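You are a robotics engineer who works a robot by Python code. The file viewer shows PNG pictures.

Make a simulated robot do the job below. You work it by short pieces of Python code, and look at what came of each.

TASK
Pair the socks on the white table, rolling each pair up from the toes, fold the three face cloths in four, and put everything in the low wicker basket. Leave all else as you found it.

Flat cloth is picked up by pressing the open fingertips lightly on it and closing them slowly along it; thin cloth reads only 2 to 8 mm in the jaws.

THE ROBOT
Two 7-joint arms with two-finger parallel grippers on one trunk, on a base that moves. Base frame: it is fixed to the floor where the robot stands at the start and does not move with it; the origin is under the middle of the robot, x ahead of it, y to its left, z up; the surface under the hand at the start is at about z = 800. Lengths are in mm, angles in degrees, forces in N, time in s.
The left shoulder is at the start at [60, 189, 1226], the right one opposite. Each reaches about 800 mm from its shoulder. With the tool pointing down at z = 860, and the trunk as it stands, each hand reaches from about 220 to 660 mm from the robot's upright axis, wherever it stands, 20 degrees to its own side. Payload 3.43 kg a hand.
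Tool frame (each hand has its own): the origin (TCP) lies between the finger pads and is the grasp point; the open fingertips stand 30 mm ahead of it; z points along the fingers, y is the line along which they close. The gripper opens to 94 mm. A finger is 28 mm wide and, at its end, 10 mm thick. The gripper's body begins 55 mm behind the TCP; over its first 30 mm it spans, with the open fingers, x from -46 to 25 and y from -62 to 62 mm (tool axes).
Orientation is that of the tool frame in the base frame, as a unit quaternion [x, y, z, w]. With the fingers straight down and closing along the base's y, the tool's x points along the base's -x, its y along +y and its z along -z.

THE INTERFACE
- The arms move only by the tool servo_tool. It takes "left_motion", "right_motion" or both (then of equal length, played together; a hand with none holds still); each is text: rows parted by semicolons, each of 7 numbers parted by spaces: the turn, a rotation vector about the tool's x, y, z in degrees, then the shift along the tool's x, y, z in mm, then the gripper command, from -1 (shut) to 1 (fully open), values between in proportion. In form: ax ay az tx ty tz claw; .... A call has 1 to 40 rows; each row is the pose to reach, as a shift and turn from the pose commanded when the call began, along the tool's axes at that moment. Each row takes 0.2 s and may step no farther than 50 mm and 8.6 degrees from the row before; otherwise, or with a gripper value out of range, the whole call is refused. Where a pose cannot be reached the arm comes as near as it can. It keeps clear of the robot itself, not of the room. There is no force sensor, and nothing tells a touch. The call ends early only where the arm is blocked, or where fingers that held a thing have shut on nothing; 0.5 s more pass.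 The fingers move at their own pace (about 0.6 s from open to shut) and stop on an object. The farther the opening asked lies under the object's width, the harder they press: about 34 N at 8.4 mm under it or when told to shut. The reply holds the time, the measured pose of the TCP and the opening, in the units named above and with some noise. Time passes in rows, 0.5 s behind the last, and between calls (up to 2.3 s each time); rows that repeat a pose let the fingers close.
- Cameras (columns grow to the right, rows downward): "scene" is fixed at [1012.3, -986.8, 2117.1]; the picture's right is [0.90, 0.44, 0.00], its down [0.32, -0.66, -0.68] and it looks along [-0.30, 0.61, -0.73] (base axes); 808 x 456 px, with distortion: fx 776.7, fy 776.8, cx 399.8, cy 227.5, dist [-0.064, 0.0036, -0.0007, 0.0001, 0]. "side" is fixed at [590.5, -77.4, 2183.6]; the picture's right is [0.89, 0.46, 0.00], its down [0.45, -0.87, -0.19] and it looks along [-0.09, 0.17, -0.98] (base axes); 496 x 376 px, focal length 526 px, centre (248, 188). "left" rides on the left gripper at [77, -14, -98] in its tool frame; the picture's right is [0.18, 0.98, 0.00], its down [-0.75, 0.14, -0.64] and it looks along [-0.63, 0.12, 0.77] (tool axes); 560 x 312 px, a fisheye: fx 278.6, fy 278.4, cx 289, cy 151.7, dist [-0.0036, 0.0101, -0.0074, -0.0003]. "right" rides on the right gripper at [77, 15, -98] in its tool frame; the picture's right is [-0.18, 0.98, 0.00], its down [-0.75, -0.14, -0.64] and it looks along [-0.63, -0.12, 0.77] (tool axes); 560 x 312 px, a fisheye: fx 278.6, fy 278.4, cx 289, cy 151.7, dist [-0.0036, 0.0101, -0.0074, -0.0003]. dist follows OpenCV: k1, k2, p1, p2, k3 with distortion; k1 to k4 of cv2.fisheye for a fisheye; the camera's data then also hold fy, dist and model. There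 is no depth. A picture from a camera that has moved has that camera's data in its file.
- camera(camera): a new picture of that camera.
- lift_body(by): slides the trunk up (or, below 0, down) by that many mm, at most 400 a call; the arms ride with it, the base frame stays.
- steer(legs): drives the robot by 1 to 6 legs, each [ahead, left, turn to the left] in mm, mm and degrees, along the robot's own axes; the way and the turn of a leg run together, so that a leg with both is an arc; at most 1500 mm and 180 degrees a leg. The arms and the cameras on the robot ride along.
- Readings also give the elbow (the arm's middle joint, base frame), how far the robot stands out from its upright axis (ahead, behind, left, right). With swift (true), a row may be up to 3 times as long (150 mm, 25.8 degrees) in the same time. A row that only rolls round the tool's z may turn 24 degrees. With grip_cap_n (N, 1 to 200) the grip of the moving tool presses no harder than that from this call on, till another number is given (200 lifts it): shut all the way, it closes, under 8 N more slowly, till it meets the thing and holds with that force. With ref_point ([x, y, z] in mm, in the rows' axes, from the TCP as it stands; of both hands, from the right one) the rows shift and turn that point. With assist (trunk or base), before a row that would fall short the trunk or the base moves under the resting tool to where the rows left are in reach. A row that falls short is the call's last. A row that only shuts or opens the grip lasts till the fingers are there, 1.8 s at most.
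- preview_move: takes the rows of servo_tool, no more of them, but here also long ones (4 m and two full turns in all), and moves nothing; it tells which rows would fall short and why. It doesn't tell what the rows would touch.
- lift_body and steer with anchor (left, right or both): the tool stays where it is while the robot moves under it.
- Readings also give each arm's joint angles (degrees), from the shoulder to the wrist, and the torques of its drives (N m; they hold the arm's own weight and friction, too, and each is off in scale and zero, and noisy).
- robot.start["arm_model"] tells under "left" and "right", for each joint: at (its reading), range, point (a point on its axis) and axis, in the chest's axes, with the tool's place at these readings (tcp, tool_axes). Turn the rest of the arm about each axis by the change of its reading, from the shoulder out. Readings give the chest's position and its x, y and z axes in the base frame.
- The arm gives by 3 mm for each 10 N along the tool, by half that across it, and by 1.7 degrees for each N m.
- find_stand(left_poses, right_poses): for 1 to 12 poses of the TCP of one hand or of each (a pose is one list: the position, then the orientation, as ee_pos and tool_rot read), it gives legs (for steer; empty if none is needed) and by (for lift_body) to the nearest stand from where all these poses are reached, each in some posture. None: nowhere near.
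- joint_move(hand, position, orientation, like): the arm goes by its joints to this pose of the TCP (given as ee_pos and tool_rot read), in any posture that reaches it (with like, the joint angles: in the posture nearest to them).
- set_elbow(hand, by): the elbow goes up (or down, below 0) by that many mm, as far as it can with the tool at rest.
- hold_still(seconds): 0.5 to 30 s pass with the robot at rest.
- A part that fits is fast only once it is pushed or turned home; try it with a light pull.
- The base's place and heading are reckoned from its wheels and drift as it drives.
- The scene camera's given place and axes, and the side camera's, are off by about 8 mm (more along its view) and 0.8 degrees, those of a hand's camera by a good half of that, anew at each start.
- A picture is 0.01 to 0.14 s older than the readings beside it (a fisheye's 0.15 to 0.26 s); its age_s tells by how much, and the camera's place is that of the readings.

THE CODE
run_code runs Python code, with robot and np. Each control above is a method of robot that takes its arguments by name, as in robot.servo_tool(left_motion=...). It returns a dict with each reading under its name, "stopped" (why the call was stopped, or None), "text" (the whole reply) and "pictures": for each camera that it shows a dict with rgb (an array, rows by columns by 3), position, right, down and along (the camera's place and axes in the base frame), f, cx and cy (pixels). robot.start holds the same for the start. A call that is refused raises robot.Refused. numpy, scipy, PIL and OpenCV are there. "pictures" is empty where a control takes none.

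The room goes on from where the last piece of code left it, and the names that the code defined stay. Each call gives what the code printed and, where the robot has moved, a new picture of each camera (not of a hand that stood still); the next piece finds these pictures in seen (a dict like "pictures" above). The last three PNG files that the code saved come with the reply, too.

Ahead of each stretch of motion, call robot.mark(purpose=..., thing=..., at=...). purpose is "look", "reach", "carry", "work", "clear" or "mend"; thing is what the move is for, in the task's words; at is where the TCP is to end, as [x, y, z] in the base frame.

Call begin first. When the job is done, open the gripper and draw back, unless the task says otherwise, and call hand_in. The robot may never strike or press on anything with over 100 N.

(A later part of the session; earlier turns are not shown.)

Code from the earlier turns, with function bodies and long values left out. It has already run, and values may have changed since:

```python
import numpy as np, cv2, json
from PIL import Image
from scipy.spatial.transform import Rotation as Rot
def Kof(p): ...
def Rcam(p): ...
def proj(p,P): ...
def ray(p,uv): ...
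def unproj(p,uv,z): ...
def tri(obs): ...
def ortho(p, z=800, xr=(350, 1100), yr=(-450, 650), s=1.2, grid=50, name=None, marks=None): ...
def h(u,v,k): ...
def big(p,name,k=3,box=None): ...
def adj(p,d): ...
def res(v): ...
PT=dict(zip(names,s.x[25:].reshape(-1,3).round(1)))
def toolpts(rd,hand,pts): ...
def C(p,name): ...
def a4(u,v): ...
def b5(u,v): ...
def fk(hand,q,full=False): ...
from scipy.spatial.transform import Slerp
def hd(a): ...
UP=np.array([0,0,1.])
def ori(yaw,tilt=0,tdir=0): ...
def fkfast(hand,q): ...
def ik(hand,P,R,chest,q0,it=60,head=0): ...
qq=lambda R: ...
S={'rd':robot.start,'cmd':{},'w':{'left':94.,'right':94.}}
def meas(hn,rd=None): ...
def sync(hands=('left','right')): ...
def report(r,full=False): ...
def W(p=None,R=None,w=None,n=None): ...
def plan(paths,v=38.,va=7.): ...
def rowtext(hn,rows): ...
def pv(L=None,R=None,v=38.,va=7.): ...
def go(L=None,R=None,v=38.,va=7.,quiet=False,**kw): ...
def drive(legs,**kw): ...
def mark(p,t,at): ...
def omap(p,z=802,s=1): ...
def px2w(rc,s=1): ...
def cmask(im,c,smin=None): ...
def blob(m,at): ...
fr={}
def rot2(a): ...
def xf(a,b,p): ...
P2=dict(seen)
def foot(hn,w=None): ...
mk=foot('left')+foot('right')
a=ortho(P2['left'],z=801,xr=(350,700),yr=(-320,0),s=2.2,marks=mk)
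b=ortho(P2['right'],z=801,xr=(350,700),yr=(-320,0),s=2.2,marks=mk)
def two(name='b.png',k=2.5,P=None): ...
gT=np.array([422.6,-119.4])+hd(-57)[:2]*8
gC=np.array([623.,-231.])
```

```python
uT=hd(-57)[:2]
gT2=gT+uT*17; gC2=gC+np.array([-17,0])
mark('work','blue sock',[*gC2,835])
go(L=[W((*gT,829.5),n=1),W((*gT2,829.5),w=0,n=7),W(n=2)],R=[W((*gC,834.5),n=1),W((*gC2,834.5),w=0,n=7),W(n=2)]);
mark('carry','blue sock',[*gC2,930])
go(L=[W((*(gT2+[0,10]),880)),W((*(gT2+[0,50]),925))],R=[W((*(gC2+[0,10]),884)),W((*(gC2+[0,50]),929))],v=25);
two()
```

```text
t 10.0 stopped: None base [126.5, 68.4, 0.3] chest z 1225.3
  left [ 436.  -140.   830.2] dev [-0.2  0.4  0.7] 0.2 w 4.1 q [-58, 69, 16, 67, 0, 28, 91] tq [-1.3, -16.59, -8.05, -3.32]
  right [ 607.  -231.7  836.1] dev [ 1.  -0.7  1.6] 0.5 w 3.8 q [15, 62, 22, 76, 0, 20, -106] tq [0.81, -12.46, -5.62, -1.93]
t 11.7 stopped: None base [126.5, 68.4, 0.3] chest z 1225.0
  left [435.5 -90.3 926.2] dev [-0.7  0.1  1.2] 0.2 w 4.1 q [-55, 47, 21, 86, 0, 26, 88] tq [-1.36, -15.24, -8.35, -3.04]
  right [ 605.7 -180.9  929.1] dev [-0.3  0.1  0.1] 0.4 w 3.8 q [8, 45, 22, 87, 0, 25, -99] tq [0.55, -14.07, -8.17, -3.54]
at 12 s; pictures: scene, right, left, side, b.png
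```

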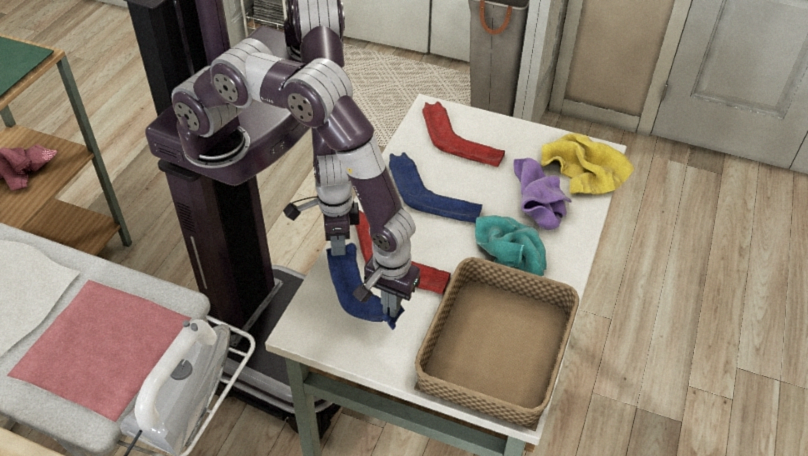

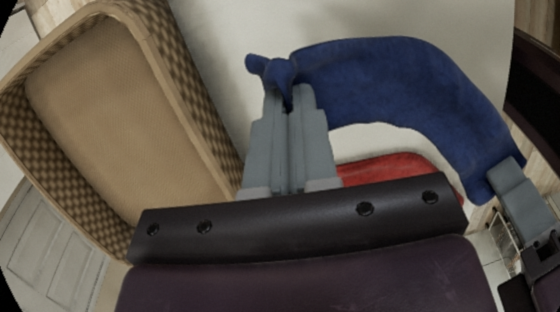

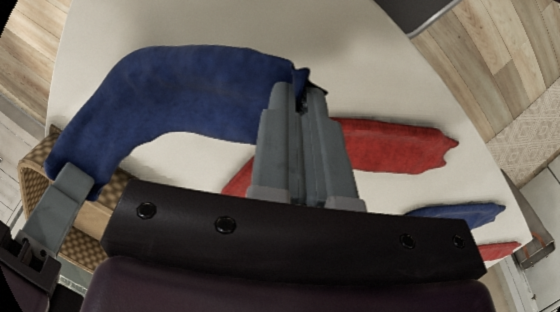

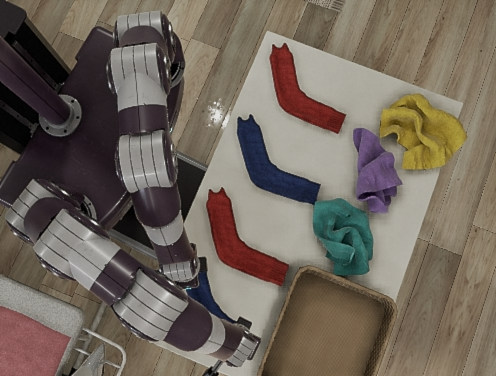

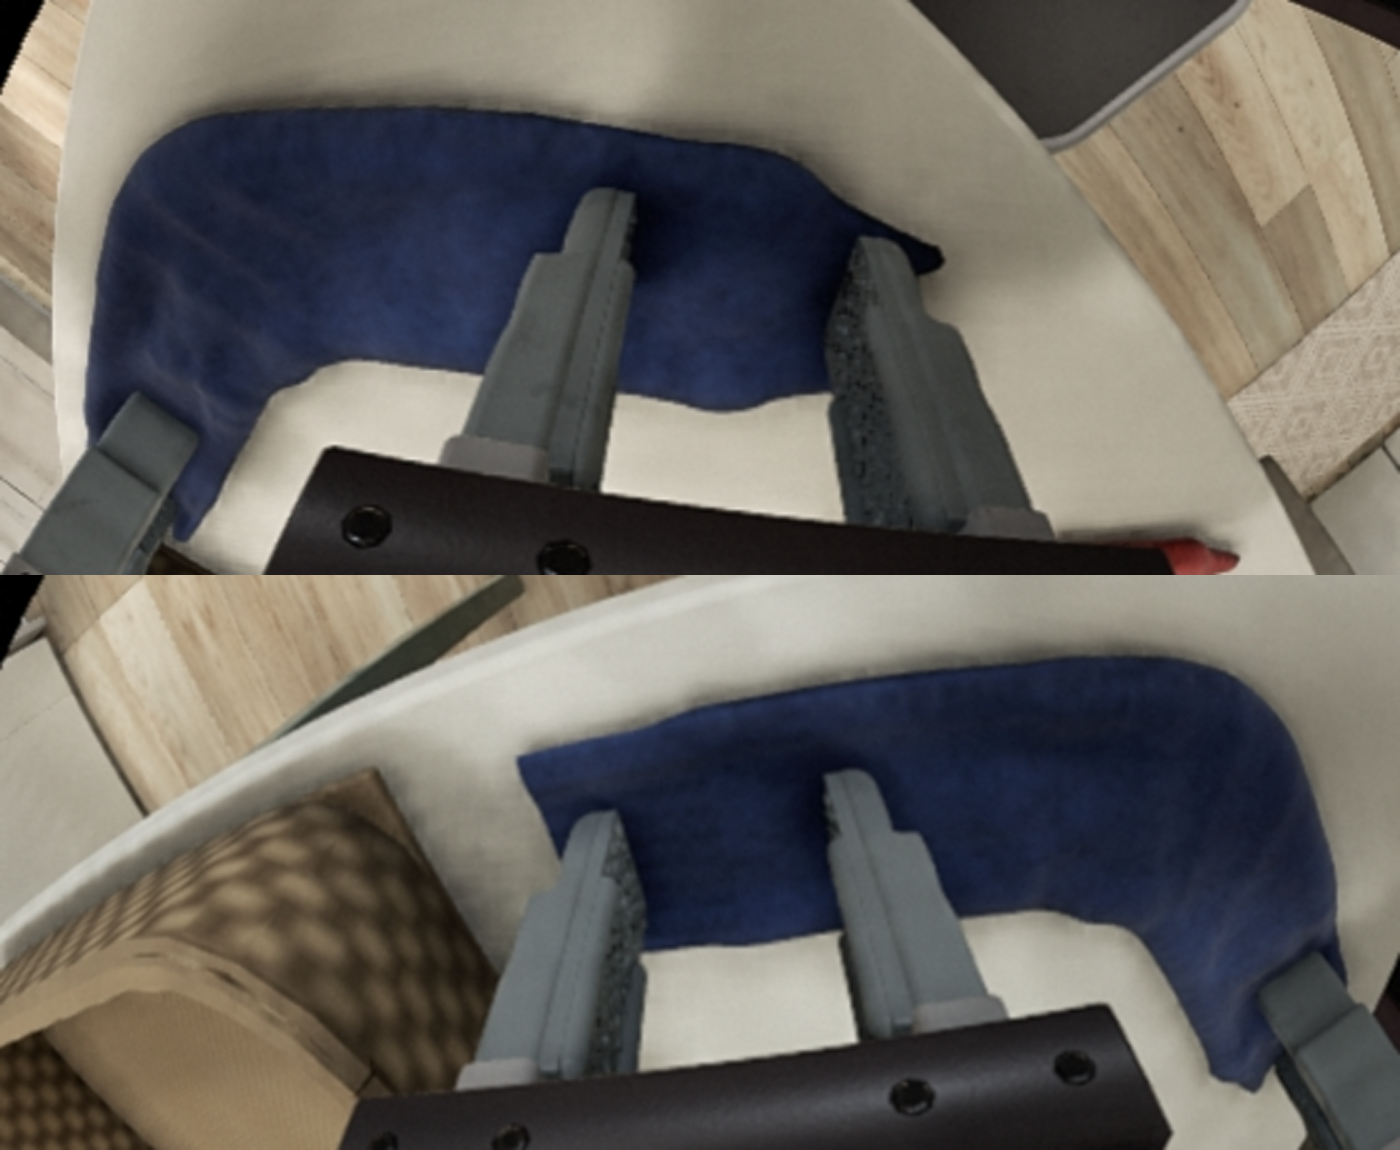

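```python
def snap(*names):
    return {n:robot.camera(camera=n)['pictures'][n] for n in (names or('scene','side','left','right'))}
tT=xf('BB','BA',gT2); tC=xf('BB','BA',gC2); dA=fr['BA'][1]-fr['BB'][1]; print(tT,tC,dA)
off=np.array([-8,-18.])
Lp=[W((*(tT+[0,-90]),925),ori(33+dA)),W((*(tT+off),885))]; Rp=[W((*(tC+[0,-90]),929),ori(90+dA)),W((*(tC+off),889))]
r=pv(L=Lp,R=Rp)
mark('carry','blue sock',[*tC,845])
go(L=Lp,R=Rp,v=32); P3=snap(); two(P=P3)
```

```text
[396.73392038 285.91048593] [577.0151709  218.53342019] 7.601583956585152
12 rows: every row is in reach
t 15.3 stopped: None base [126.5, 68.3, 0.3] chest z 1227.8
  left [387.1 268.9 887.3] dev [-1.6  1.   2.3] 0.4 w 3.8 q [3, 30, 49, 118, 1, -16, 37] tq [-0.71, -9.46, -4.84, 0.76]
  right [567.8 201.4 889.1] dev [-1.2  0.9  0.1] 0.2 w 3.8 q [-40, 65, 14, 64, 0, 36, -57] tq [0.51, -16.01, -8.98, -4.33]
at 16 s; pictures: scene, right, left, side, b.png
```

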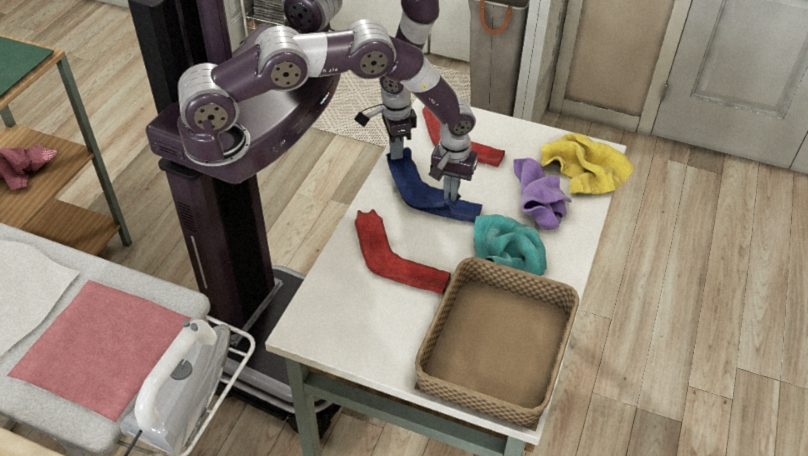

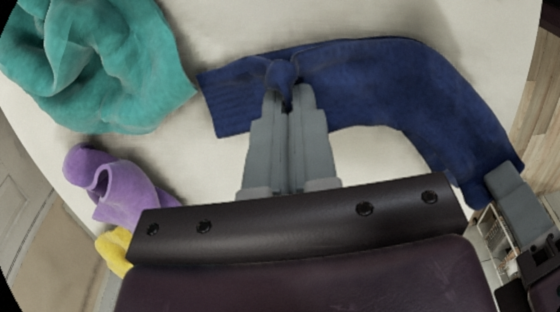

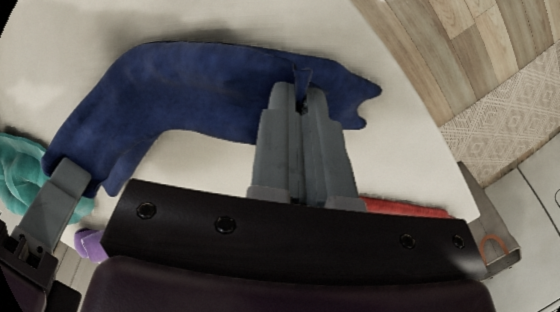

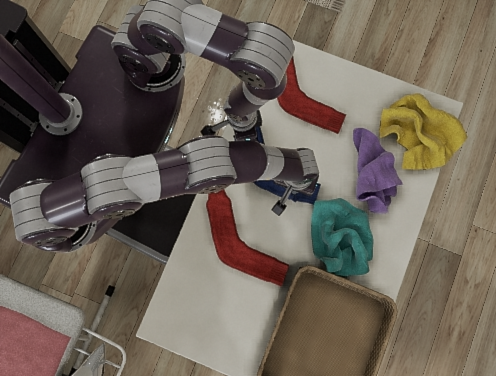

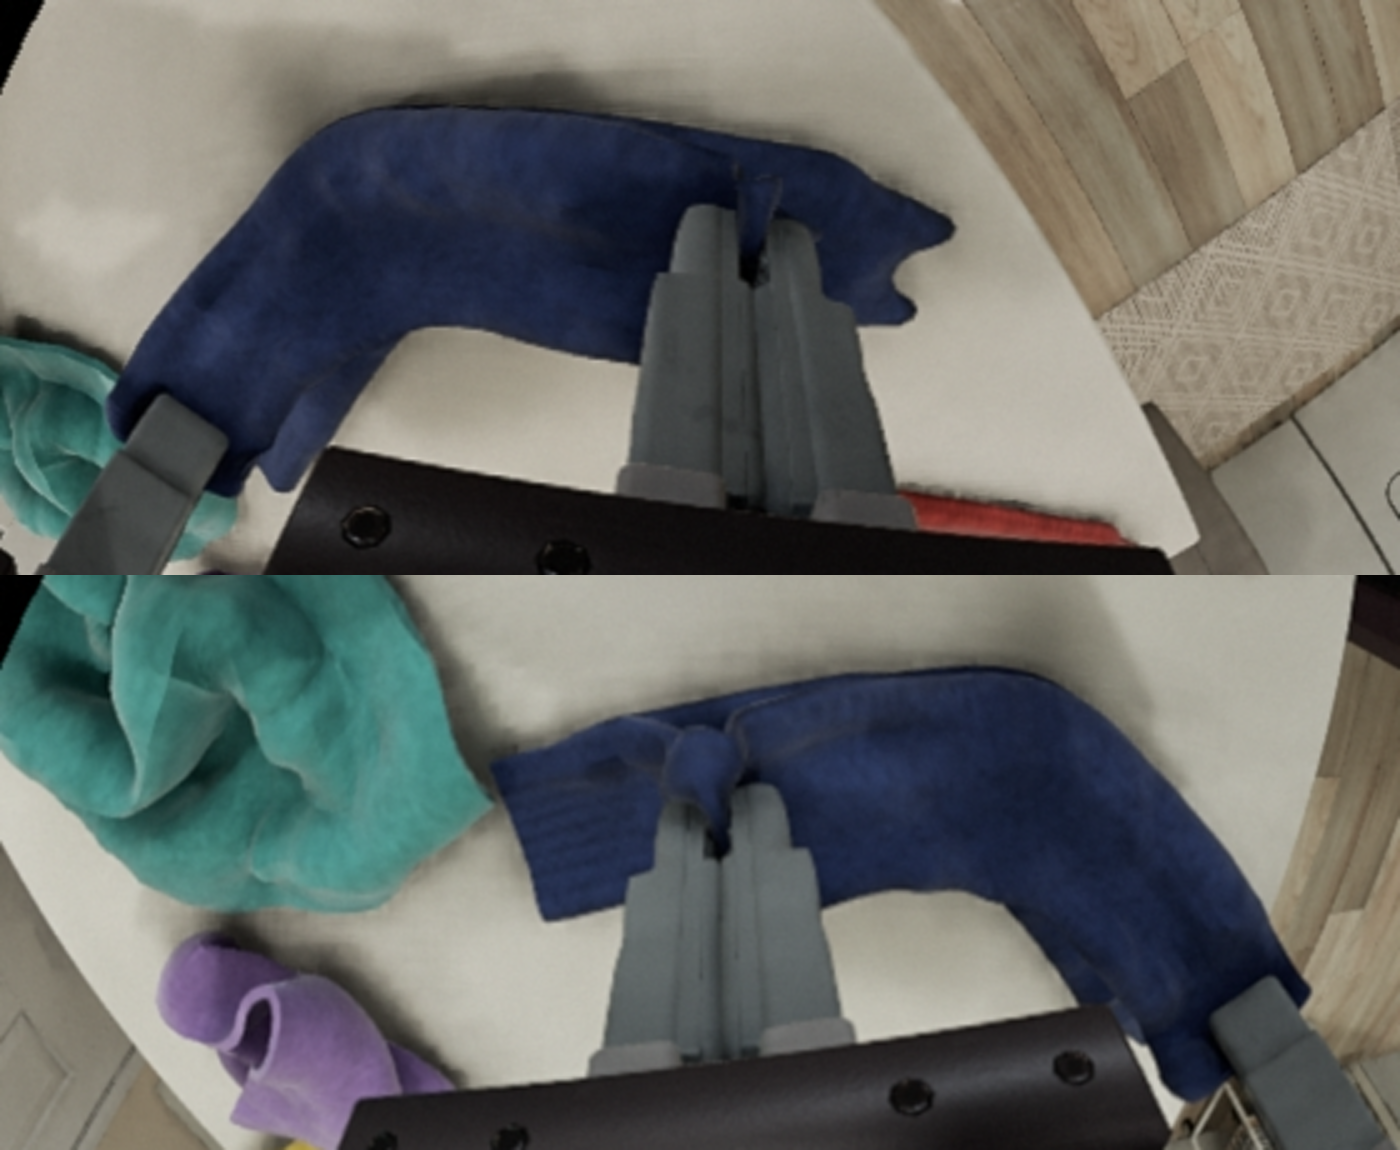

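```python
uT=hd(-57+dA)[:2]; uC=hd(dA)[:2]
mark('carry','blue sock',[*tC,843])
go(L=[W((*(tT+[1,-1]),839),n=4)],R=[W((*(tC+[1,-1]),843),n=4)])
mark('clear','blue sock',[*tC,900])
go(L=[W((*(tT-uT*17),840),w=45,n=4),W((*(tT-uT*17),890),n=3)],R=[W((*(tC+uC*17),844),w=45,n=4),W((*(tC+uC*17),894),n=3)])
P3=snap(); two(P=P3)
```

```text
t 17.7 stopped: None base [126.5, 68.4, 0.3] chest z 1227.9
  left [397.2 285.5 840.9] dev [-0.5  0.6  1.9] 0.3 w 3.8 q [7, 40, 50, 108, 1, -18, 32] tq [-1.3, -10.45, -4.39, 1.14]
  right [577.9 217.8 842.8] dev [-0.1  0.3 -0.2] 0.1 w 3.8 q [-41, 77, 11, 53, 0, 39, -56] tq [0.55, -16.6, -8.88, -4.16]
t 19.6 stopped: None base [126.4, 68.3, 0.3] chest z 1227.7
  left [383.6 299.2 891.7] dev [-2.1  0.4  1.7] 0.4 w 45.2 q [12, 29, 48, 118, 0, -16, 29] tq [-1.75, -9.5, -4.84, 0.51]
  right [593.4 221.2 894.4] dev [-0.5  0.4  0.4] 0.3 w 44.4 q [-40, 72, 9, 55, 0, 44, -57] tq [0.47, -17.07, -9.42, -4.56]
at 20 s; pictures: scene, right, left, side, b.png
```

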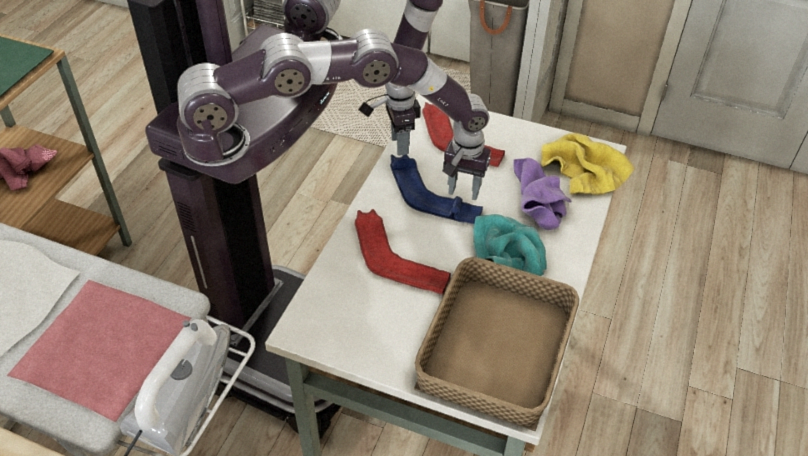

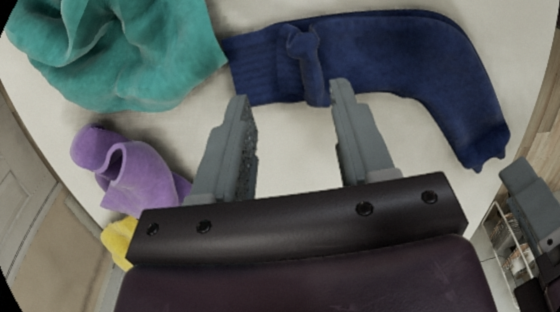

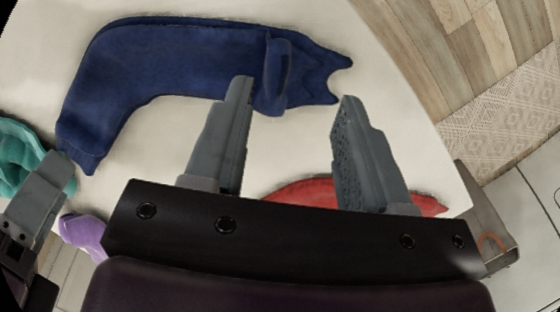

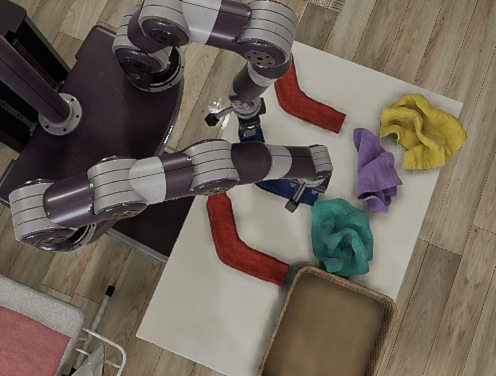

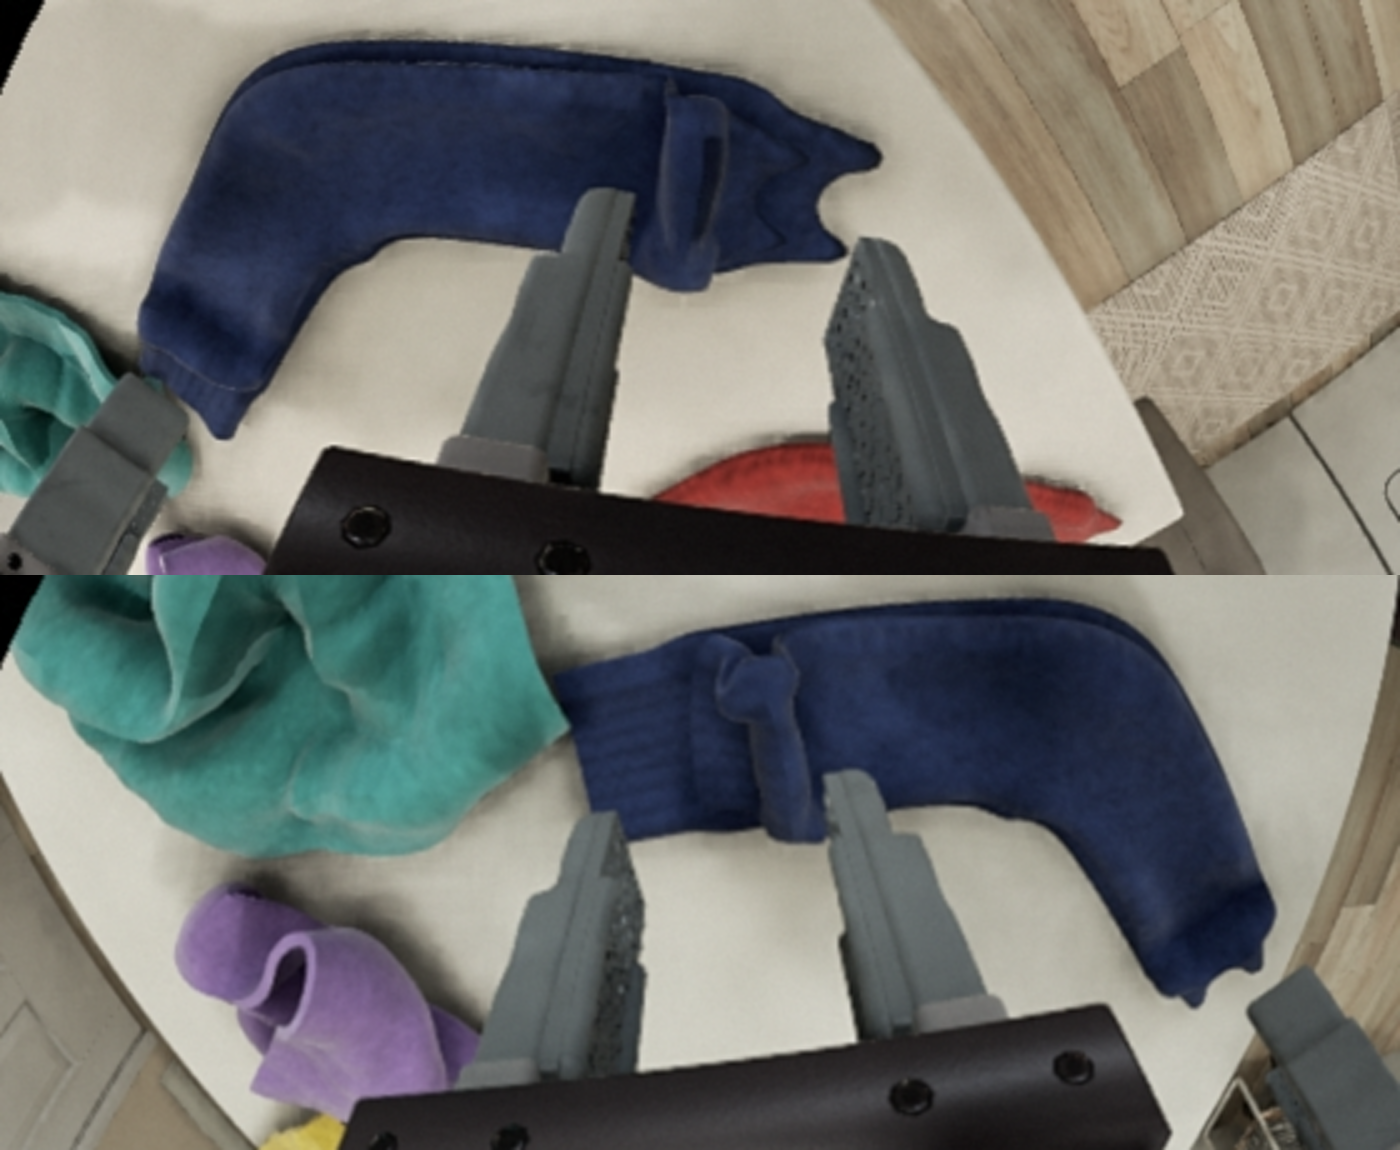

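```python
def bright(im,g=0.6): return (255*(im/255.)**g).astype(np.uint8)
mk=foot('left')+foot('right')
a=ortho(P3['left'],z=808,xr=(320,670),yr=(120,400),s=2.4,marks=mk); b=ortho(P3['right'],z=812,xr=(320,670),yr=(120,400),s=2.4,marks=mk)
Image.fromarray(bright(np.hstack([a,b]))).save('a.png')
```

```text
at 20 s; pictures: a.png
```

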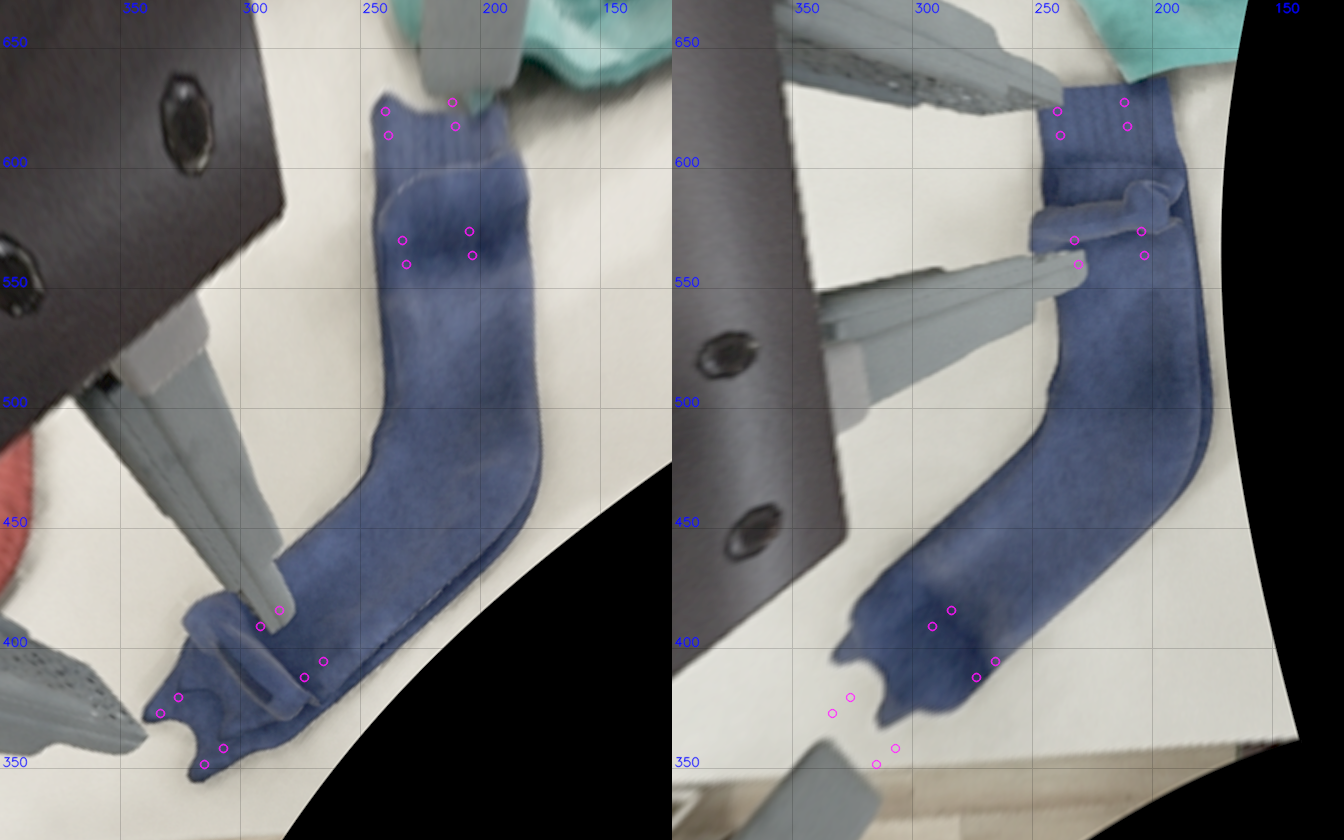

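```python
sync()
a_=np.array([393.,291.]); b_=np.array([579.,218.])
mark('work','blue sock',[*b_,836])
go(L=[W((*a_,862),w=18,n=3),W((*a_,830.5),n=4),W(n=1),W((*(a_-uT*15),830.5),w=48,n=5),W(n=1),W((*(a_-uT*15),885),n=3)],
   R=[W((*b_,866),w=18,n=3),W((*b_,835),n=4),W(n=1),W((*(b_+uC*17),835),w=52,n=5),W(n=1),W((*(b_+uC*17),889),n=3)])
P3=snap(); two(P=P3)
```

```text
t 23.5 stopped: None base [126.4, 68.3, 0.3] chest z 1227.6
  left [384.1 302.  885.3] dev [ 0.9 -0.4  0.3] 0.3 w 48.1 q [13, 30, 49, 117, 0, -16, 28] tq [-1.07, -9.47, -4.61, 0.55]
  right [595.9 220.6 888.7] dev [ 0.   0.4 -0.3] 0.2 w 51.9 q [-40, 73, 9, 53, 0, 45, -58] tq [0.44, -17.05, -9.6, -4.72]
at 23 s; pictures: scene, right, left, side, b.png
```

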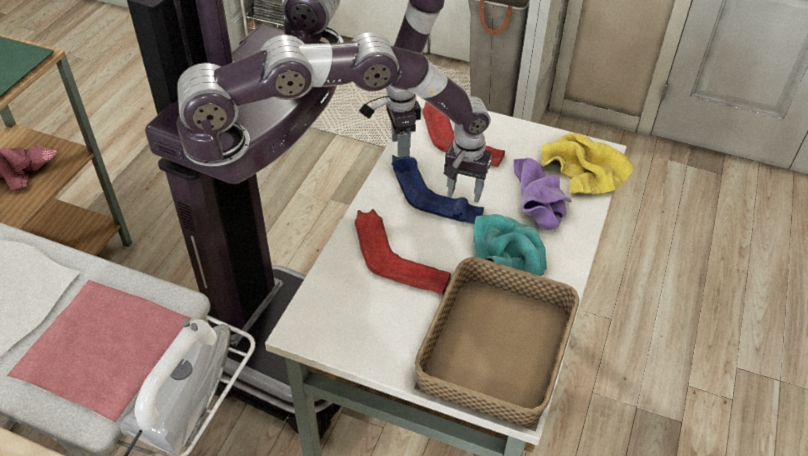

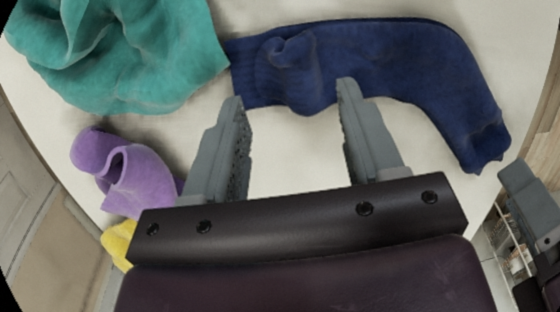

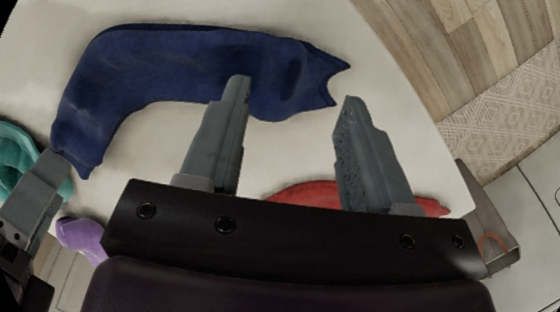

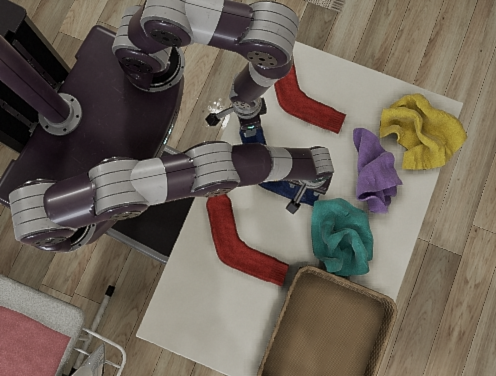

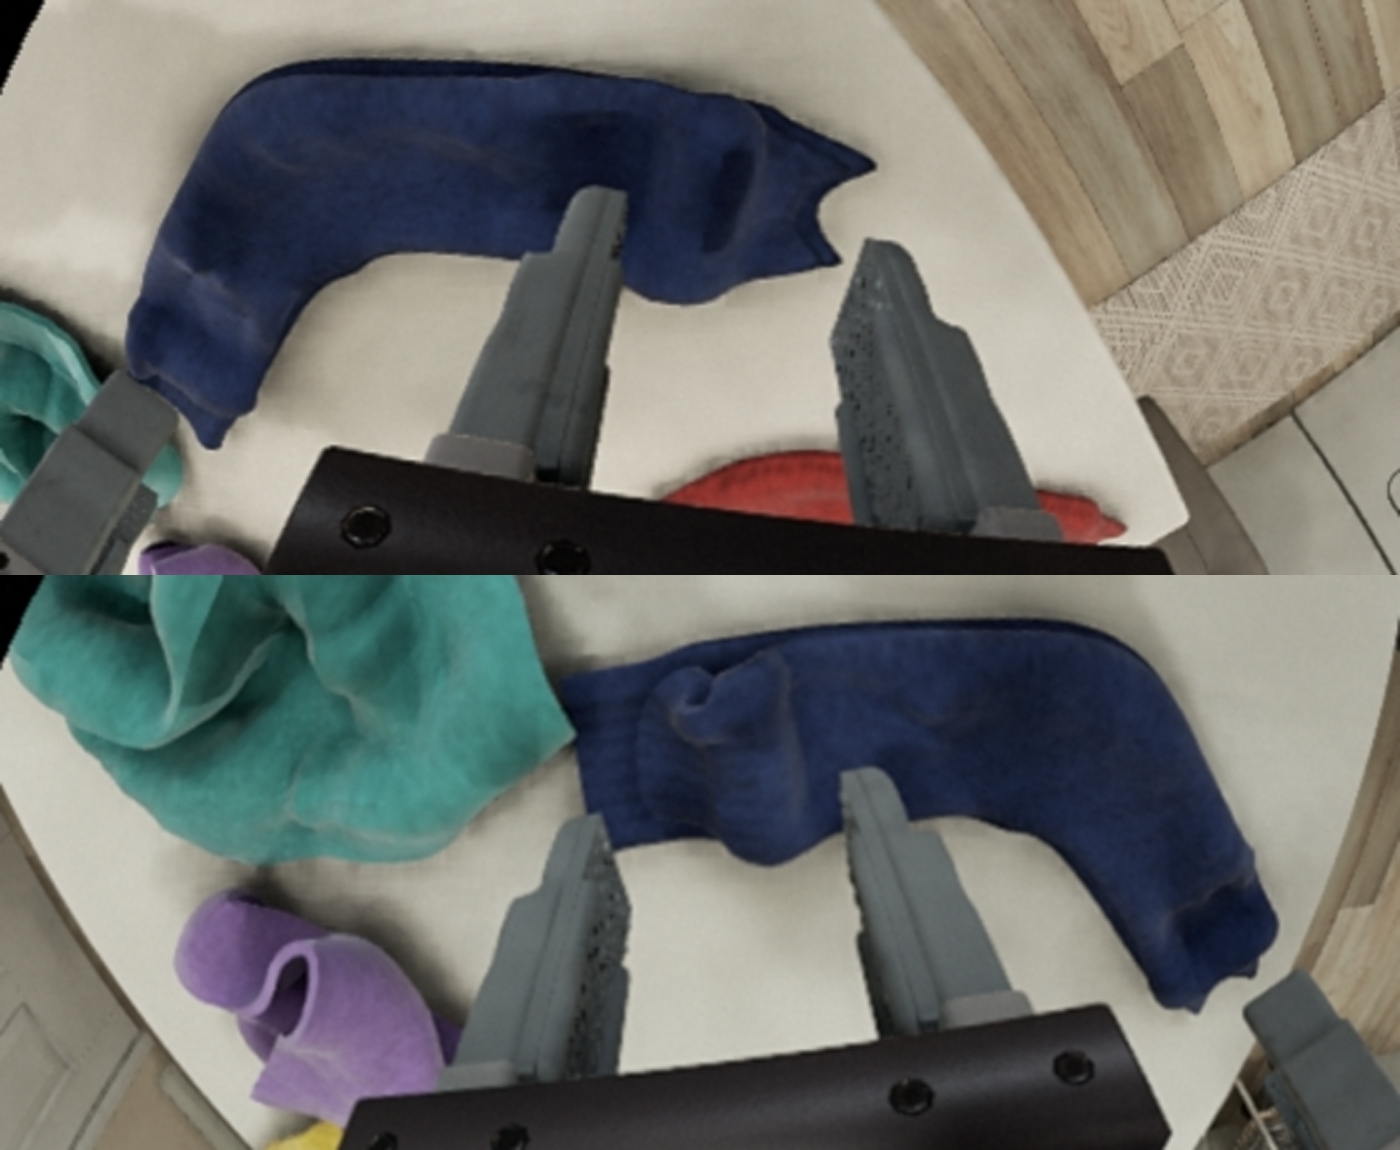

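```python
dB=fr['RB'][1]-fr['BB'][1]
toeBB=(PT['BBtl']+PT['BBtr'])[:2]/2
gT=xf('BB','RB',toeBB+hd(-57)[:2]*48); gC=xf('BB','RB',[621,-230]); print(gT,gC,dB)
Lp=[W((*(gT+[-5,60]),890),ori(33+dB),32),W((*gT,855)),W((*gT,831),n=4)]; Rp=[W((*(gC+[-5,60]),900),ori(90+dB),32),W((*gC,860)),W((*gC,835),n=4)]
pv(L=Lp,R=Rp)
mark('reach','red sock',[*gC,835])
go(L=Lp,R=Rp); P3=snap(); two(P=P3)
```

```text
[408.70741561  85.02047621] [608.63708389  -1.46423572] 5.123609510454852
11 rows: every row is in reach
t 26.1 stopped: None base [126.5, 68.3, 0.3] chest z 1227.9
  left [408.8  84.3 831. ] dev [ 0.1 -0.7 -0. ] 0.2 w 32.2 q [-38, 44, 45, 96, 1, -5, 75] tq [-1.59, -12.12, -5.34, -0.21]
  right [609.5  -2.3 836. ] dev [ 0.9 -0.8  1. ] 0.3 w 31.9 q [-16, 62, 24, 72, 0, 22, -80] tq [0.37, -12.84, -6.26, -2.26]
at 26 s; pictures: scene, right, left, side, b.png
```

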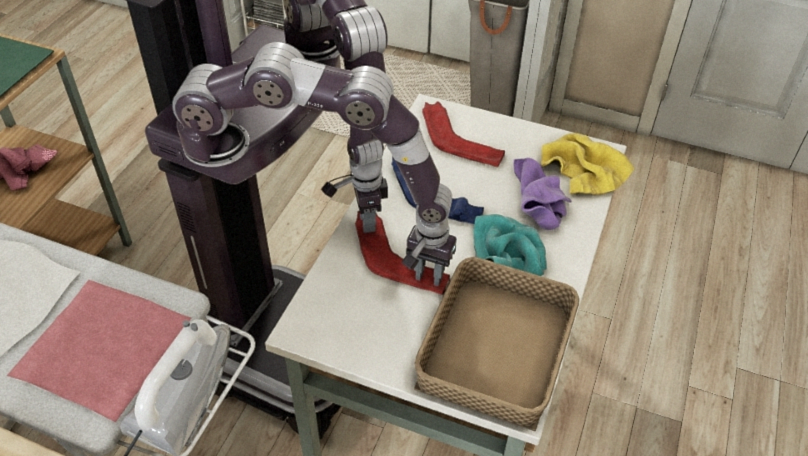

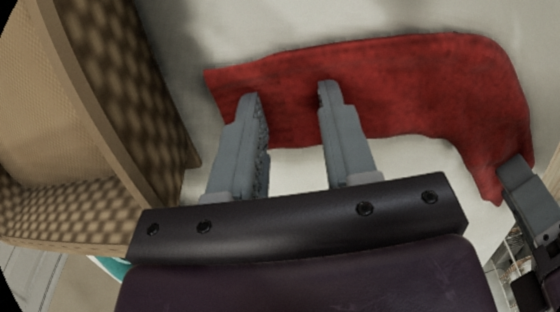

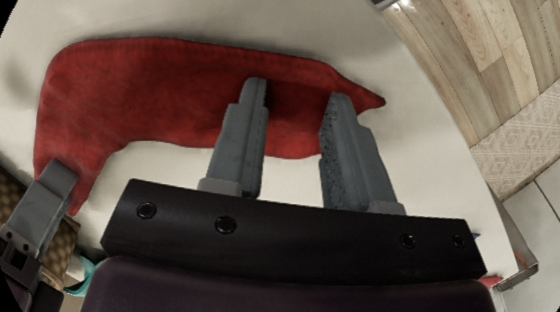

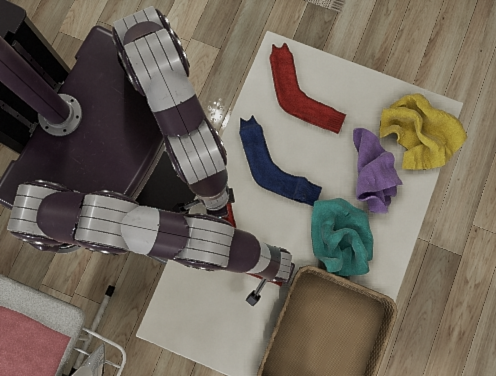

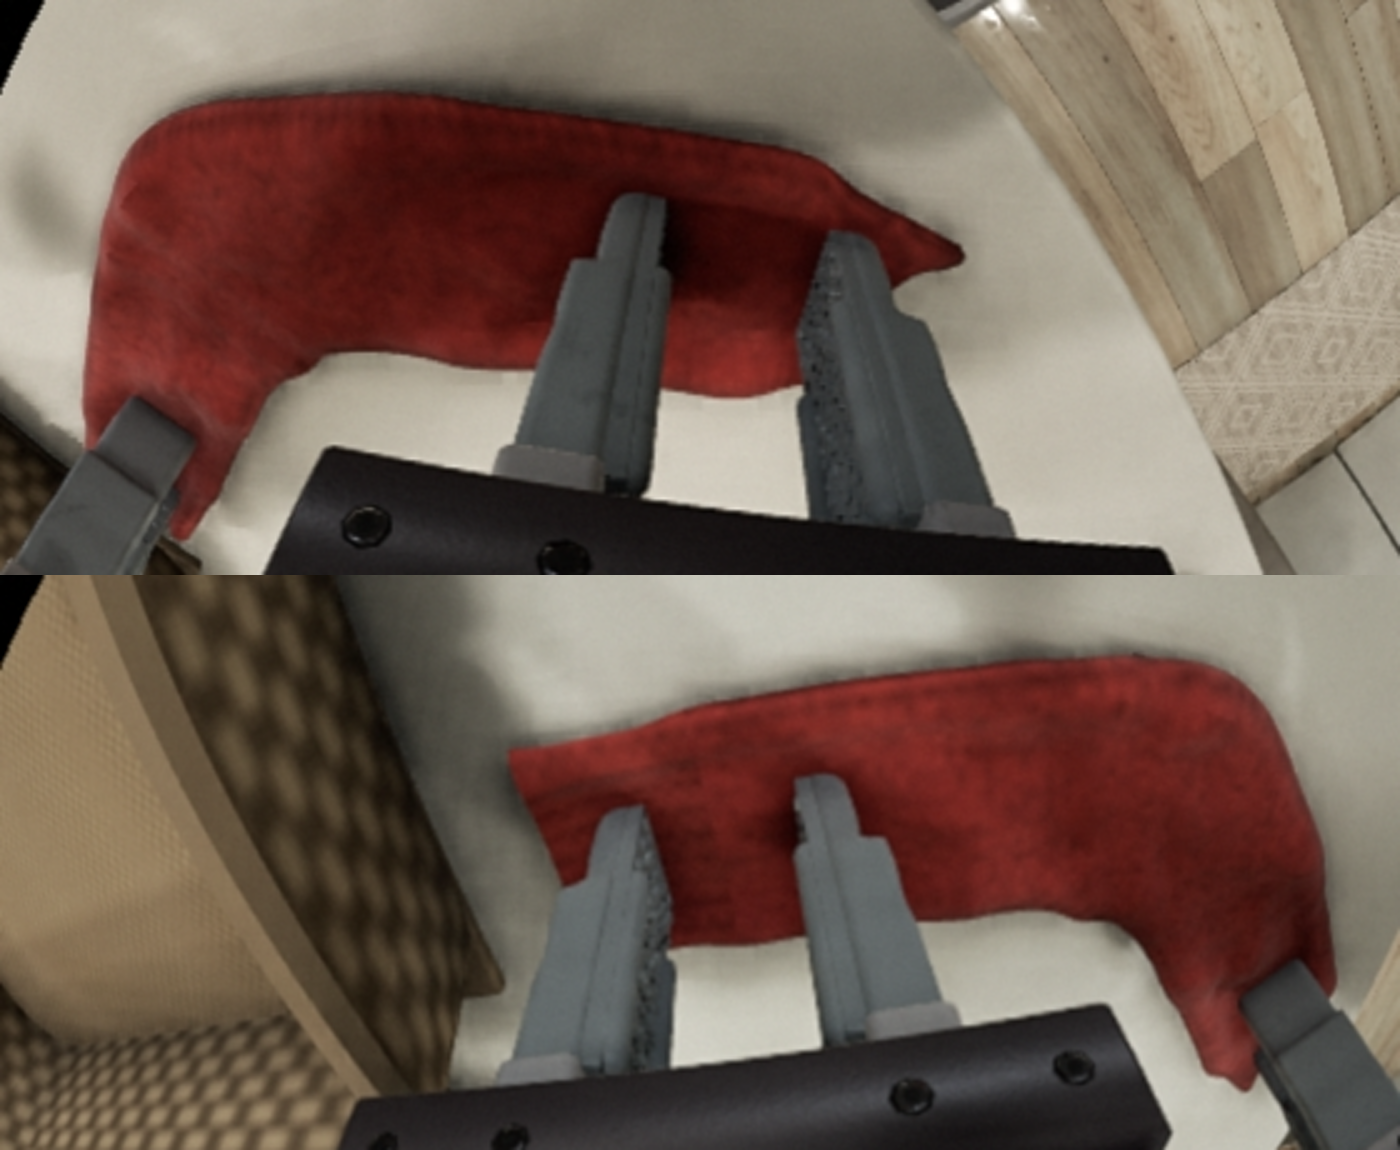

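```python
uT=hd(-57+dB)[:2]; uC=hd(dB)[:2]
gT2=gT+uT*12; gC2=gC-uC*12
mark('work','red sock',[*gC2,835])
go(L=[W((*gT,829.5),n=1),W((*gT2,829.5),w=0,n=5),W(n=2)],R=[W((*gC,834.5),n=1),W((*gC2,834.5),w=0,n=5),W(n=2)]);
mark('carry','red sock',[*gC2,920])
go(L=[W((*(gT2+[-3,10]),875)),W((*(gT2+[-25,60]),915))],R=[W((*(gC2+[-3,10]),879)),W((*(gC2+[-25,60]),919))],v=25);
def flippath(c,u,t0=55,t1=-60,side=0,r=20,n=12):
    out=[]
    for f in np.linspace(0,1,n):
        t=t0+(t1-t0)*f; R=ori(u+90+side*180,t,u)
        tip=np.array([*c,815.])+hd(u)*(-r+(2*r+15)*f)+UP*25*np.sin(np.pi*f)
        out.append((tip-R.apply([0,0,30]),R))
    return out
def feas(hn,path,chest):
    best=None; rel=path[0][0]-chest-np.array([58,189 if hn=='left' else -189,0]); a=np.degrees(np.arctan2(rel[1],rel[0]))*(1 if hn=='left' else -1)
    for j5,j6 in((0,-20),(70,-50),(-70,-50),(60,40),(-60,40),(130,-60),(-130,-60)):
        q,e=ik(hn,*path[0],chest,[np.clip(a,-125,125),45,35,90,j5,j6,0],it=50)
        if e>2: continue
        qs=[q]; em=0; st=0
        for p,R in path[1:]:
            q2,e=ik(hn,p,R,chest,q,it=25); em=max(em,e); st=max(st,np.abs(q2-q).max()); q=q2; qs.append(q)
            if em>30: break
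        sc_=em+max(0,st-25)*.3
        if best is None or sc_<best[0]: best=(sc_,qs)
    return best
FL={'Rfoot':((390,505),-55),'Rheel':((455,428),-26),'Rleg':((535,432),2),'Bfoot':((405,280),-50),'Bheel':((470,212),-21),'Bleg':((560,218),7)}
import time; t0=time.time()
for st in [(170,240,1225),(230,260,1180),(100,260,1180),(60,100,1180)]:
    line=str(st)
    for n,(c,u) in FL.items():
        line+=' | '+n
        for hn in('left','right'):
            b=[feas(hn,flippath(c,u,side=sd_,n=8),np.array(st,float)) for sd_ in(0,1)]; b=[x[0] for x in b if x]
            line+=' %s:%s'%(hn[0],round(min(b)) if b else '-')
    print(line,round(time.time()-t0))
```

```text
t 27.9 stopped: None base [126.5, 68.4, 0.3] chest z 1227.8
  left [415.9  74.7 830.8] dev [-0.2 -0.9  1.3] 0.6 w 3.2 q [-39, 46, 42, 96, 7, -4, 70] tq [-1.31, -11.98, -5.01, -1.04]
  right [598.   -2.6 835.9] dev [ 1.3 -0.1  1.4] 0.2 w 3.5 q [-16, 60, 25, 74, 0, 20, -79] tq [0.42, -12.24, -5.5, -1.52]
t 29.4 stopped: None base [126.5, 68.4, 0.3] chest z 1228.1
  left [390.8 135.5 914.9] dev [-0.3 -0.1 -0.1] 0.4 w 3.2 q [-32, 26, 44, 116, 4, -6, 66] tq [-2.24, -10.35, -5.29, -0.78]
  right [572.1  57.3 918.9] dev [ 0.4 -0.2 -0.1] 0.1 w 3.5 q [-25, 46, 25, 84, 0, 25, -70] tq [0.95, -13.9, -8.05, -3.27]
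(170, 240, 1225) | Rfoot l:1 r:- | Rheel l:56 r:60 | Rleg l:45 r:42 | Bfoot l:71 r:19 | Bheel l:51 r:0 | Bleg l:69 r:81 2
(230, 260, 1180) | Rfoot l:11 r:- | Rheel l:46 r:54 | Rleg l:79 r:75 | Bfoot l:56 r:0 | Bheel l:38 r:0 | Bleg l:61 r:44 4
(100, 260, 1180) | Rfoot l:0 r:- | Rheel l:43 r:71 | Rleg l:83 r:64 | Bfoot l:45 r:46 | Bheel l:58 r:58 | Bleg l:43 r:47 6
(60, 100, 1180) | Rfoot l:59 r:- | Rheel l:64 r:- | Rleg l:43 r:- | Bfoot l:73 r:- | Bheel l:88 r:31 | Bleg l:44 r:41 8
at 29 s; pictures: scene, right, left, side
```

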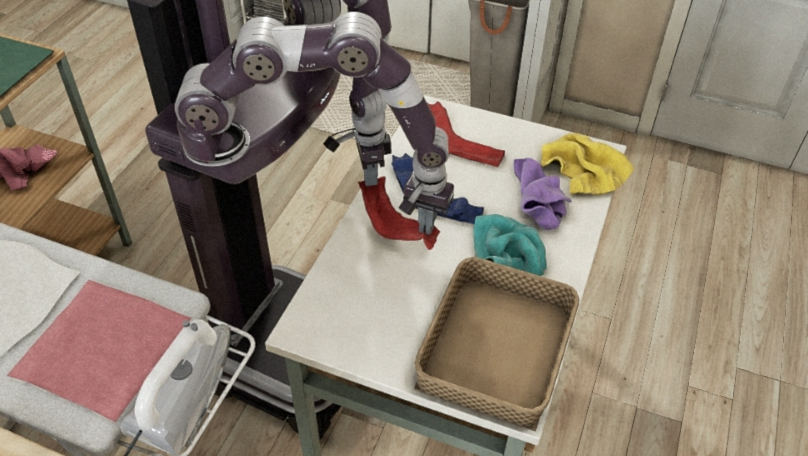

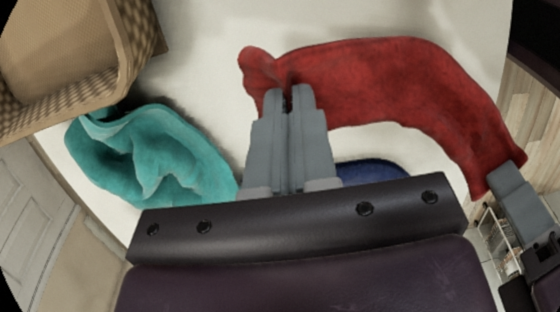

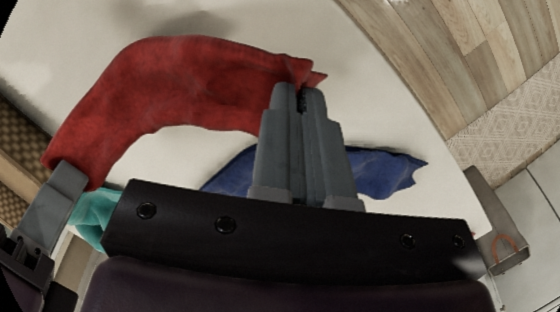

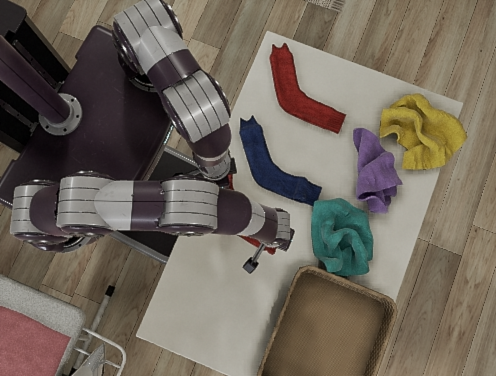

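```python
tT=xf('RB','RA',gT2); tC=xf('RB','RA',gC2); dA2=fr['RA'][1]-fr['RB'][1]; print(tT,tC,dA2)
yT=33+dB+dA2; yC=90+dB+dA2
b0=np.array(S['rd']['chest position'][:2])
def pvtext(L=None,R=None,v=60.,va=8.):
    paths={k:x for k,x in(('left',L),('right',R)) if x}; rows=plan(paths,v,va); n=len(next(iter(rows.values())))
    idx=np.unique(np.linspace(0,n-1,min(n,40)).round().astype(int))
    return '(%d rows) '%len(idx)+robot.preview_move(**{hn+'_motion':rowtext(hn,[rows[hn][i] for i in idx]) for hn in rows})['text']
for st in[(160,250),(190,250),(220,255)]:
    d=np.array(st)-b0
    print(st,pvtext(L=[W((*(tT-d),890),ori(yT)),W((*(tT-d),830))],R=[W((*(tC-d),894),ori(yC)),W((*(tC-d+[15,0]),834))]))
```

```text
[381.30989194 517.69223645] [557.05270209 429.25086767] -3.3196911716235924
(160, 250) (10 rows) every row is in reach
(190, 250) (10 rows) left hand would fall short: row 3, 4, 5, 6 (row 3: the arm would meet the robot's body; short by 20.0 mm and 0.0 degrees; another posture of the arm reaches the last pose; with assist the robot looks for a place from which the rows are in reach)
(220, 255) (11 rows) left hand would fall short: row 2, 3, 4 (row 2: the arm would meet the robot's body; short by 7.0 mm and 0.0 degrees; another posture of the arm reaches the last pose; with assist the robot looks for a place from which the rows are in reach)
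at 30 s; pictures: scene, side
```

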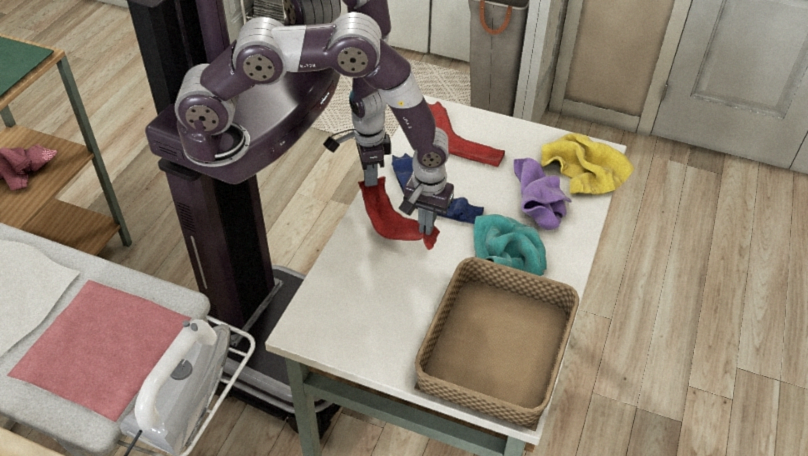

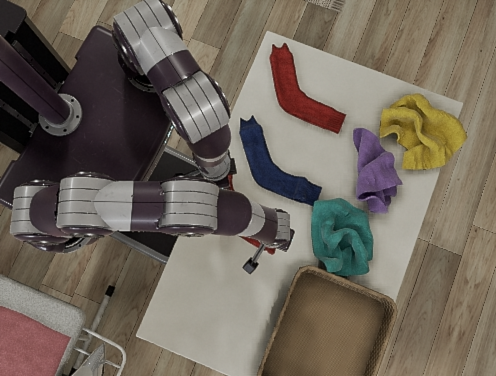

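```python
def pvrows(rows):  # rows: {hand:[(p,R,w)]}
    return robot.preview_move(**{hn+'_motion':rowtext(hn,rows[hn]) for hn in rows})['text']
def emu(hn,path,st,other=None):
    d=np.r_[np.array(st[:2])-np.array(S['rd']['chest position'][:2]),(st[2]-S['rd']['chest position'][2]) if len(st)>2 else 0]
    p0,R0_=S['cmd'][hn]; p1,R1=path[0]; mid=path[len(path)//2]
    sl=Slerp([0,1],Rot.from_quat([R0_.as_quat(),mid[1].as_quat()]))
    rows=[(p0+(mid[0]-d+UP*30-p0)*f,sl(f),40) for f in(.25,.5,.75,1)]
    rows+=[(p-d+UP*20,R,40) for p,R in path[:len(path)//2][::-1]]+[(p-d,R,40) for p,R in path]
    return pvrows({hn:rows})
for st in[(150,255),(110,255),(70,255)]:
    for side in(0,1):
        print(st,side,emu('left',flippath((390,505),-55,side=side,n=14),st)[:330])
```

```text
(150, 255) 0 every row is in reach
(150, 255) 1 every row is in reach
(110, 255) 0 left hand would fall short: row 25 (row 25: the arm would meet the other arm; short by 11.0 mm and 8.0 degrees; the last pose is in reach with the trunk moved by 50.0 mm; with assist the robot looks for a place from which the rows are in reach)
(110, 255) 1 left hand would fall short: row 25 (row 25: the arm would meet the other arm; short by 11.0 mm and 11.0 degrees; the last pose is in reach with the trunk moved by 50.0 mm; with assist the robot looks for a place from which the rows are in reach)
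(70, 255) 0 left hand would fall short: row 25 (row 25: the arm would meet the other arm; short by 14.0 mm and 10.0 degrees; the last pose is in reach with the trunk moved by 50.0 mm; with assist the robot looks for a place from which the rows are in reach)
(70, 255) 1 left hand would fall short: row 25 (row 25: the arm would meet the other arm; short by 14.0 mm and 13.0 degrees; the last pose is in reach with the trunk moved by 50.0 mm; with assist the robot looks for a place from which the rows are in reach)
at 30 s; pictures: scene, side
```

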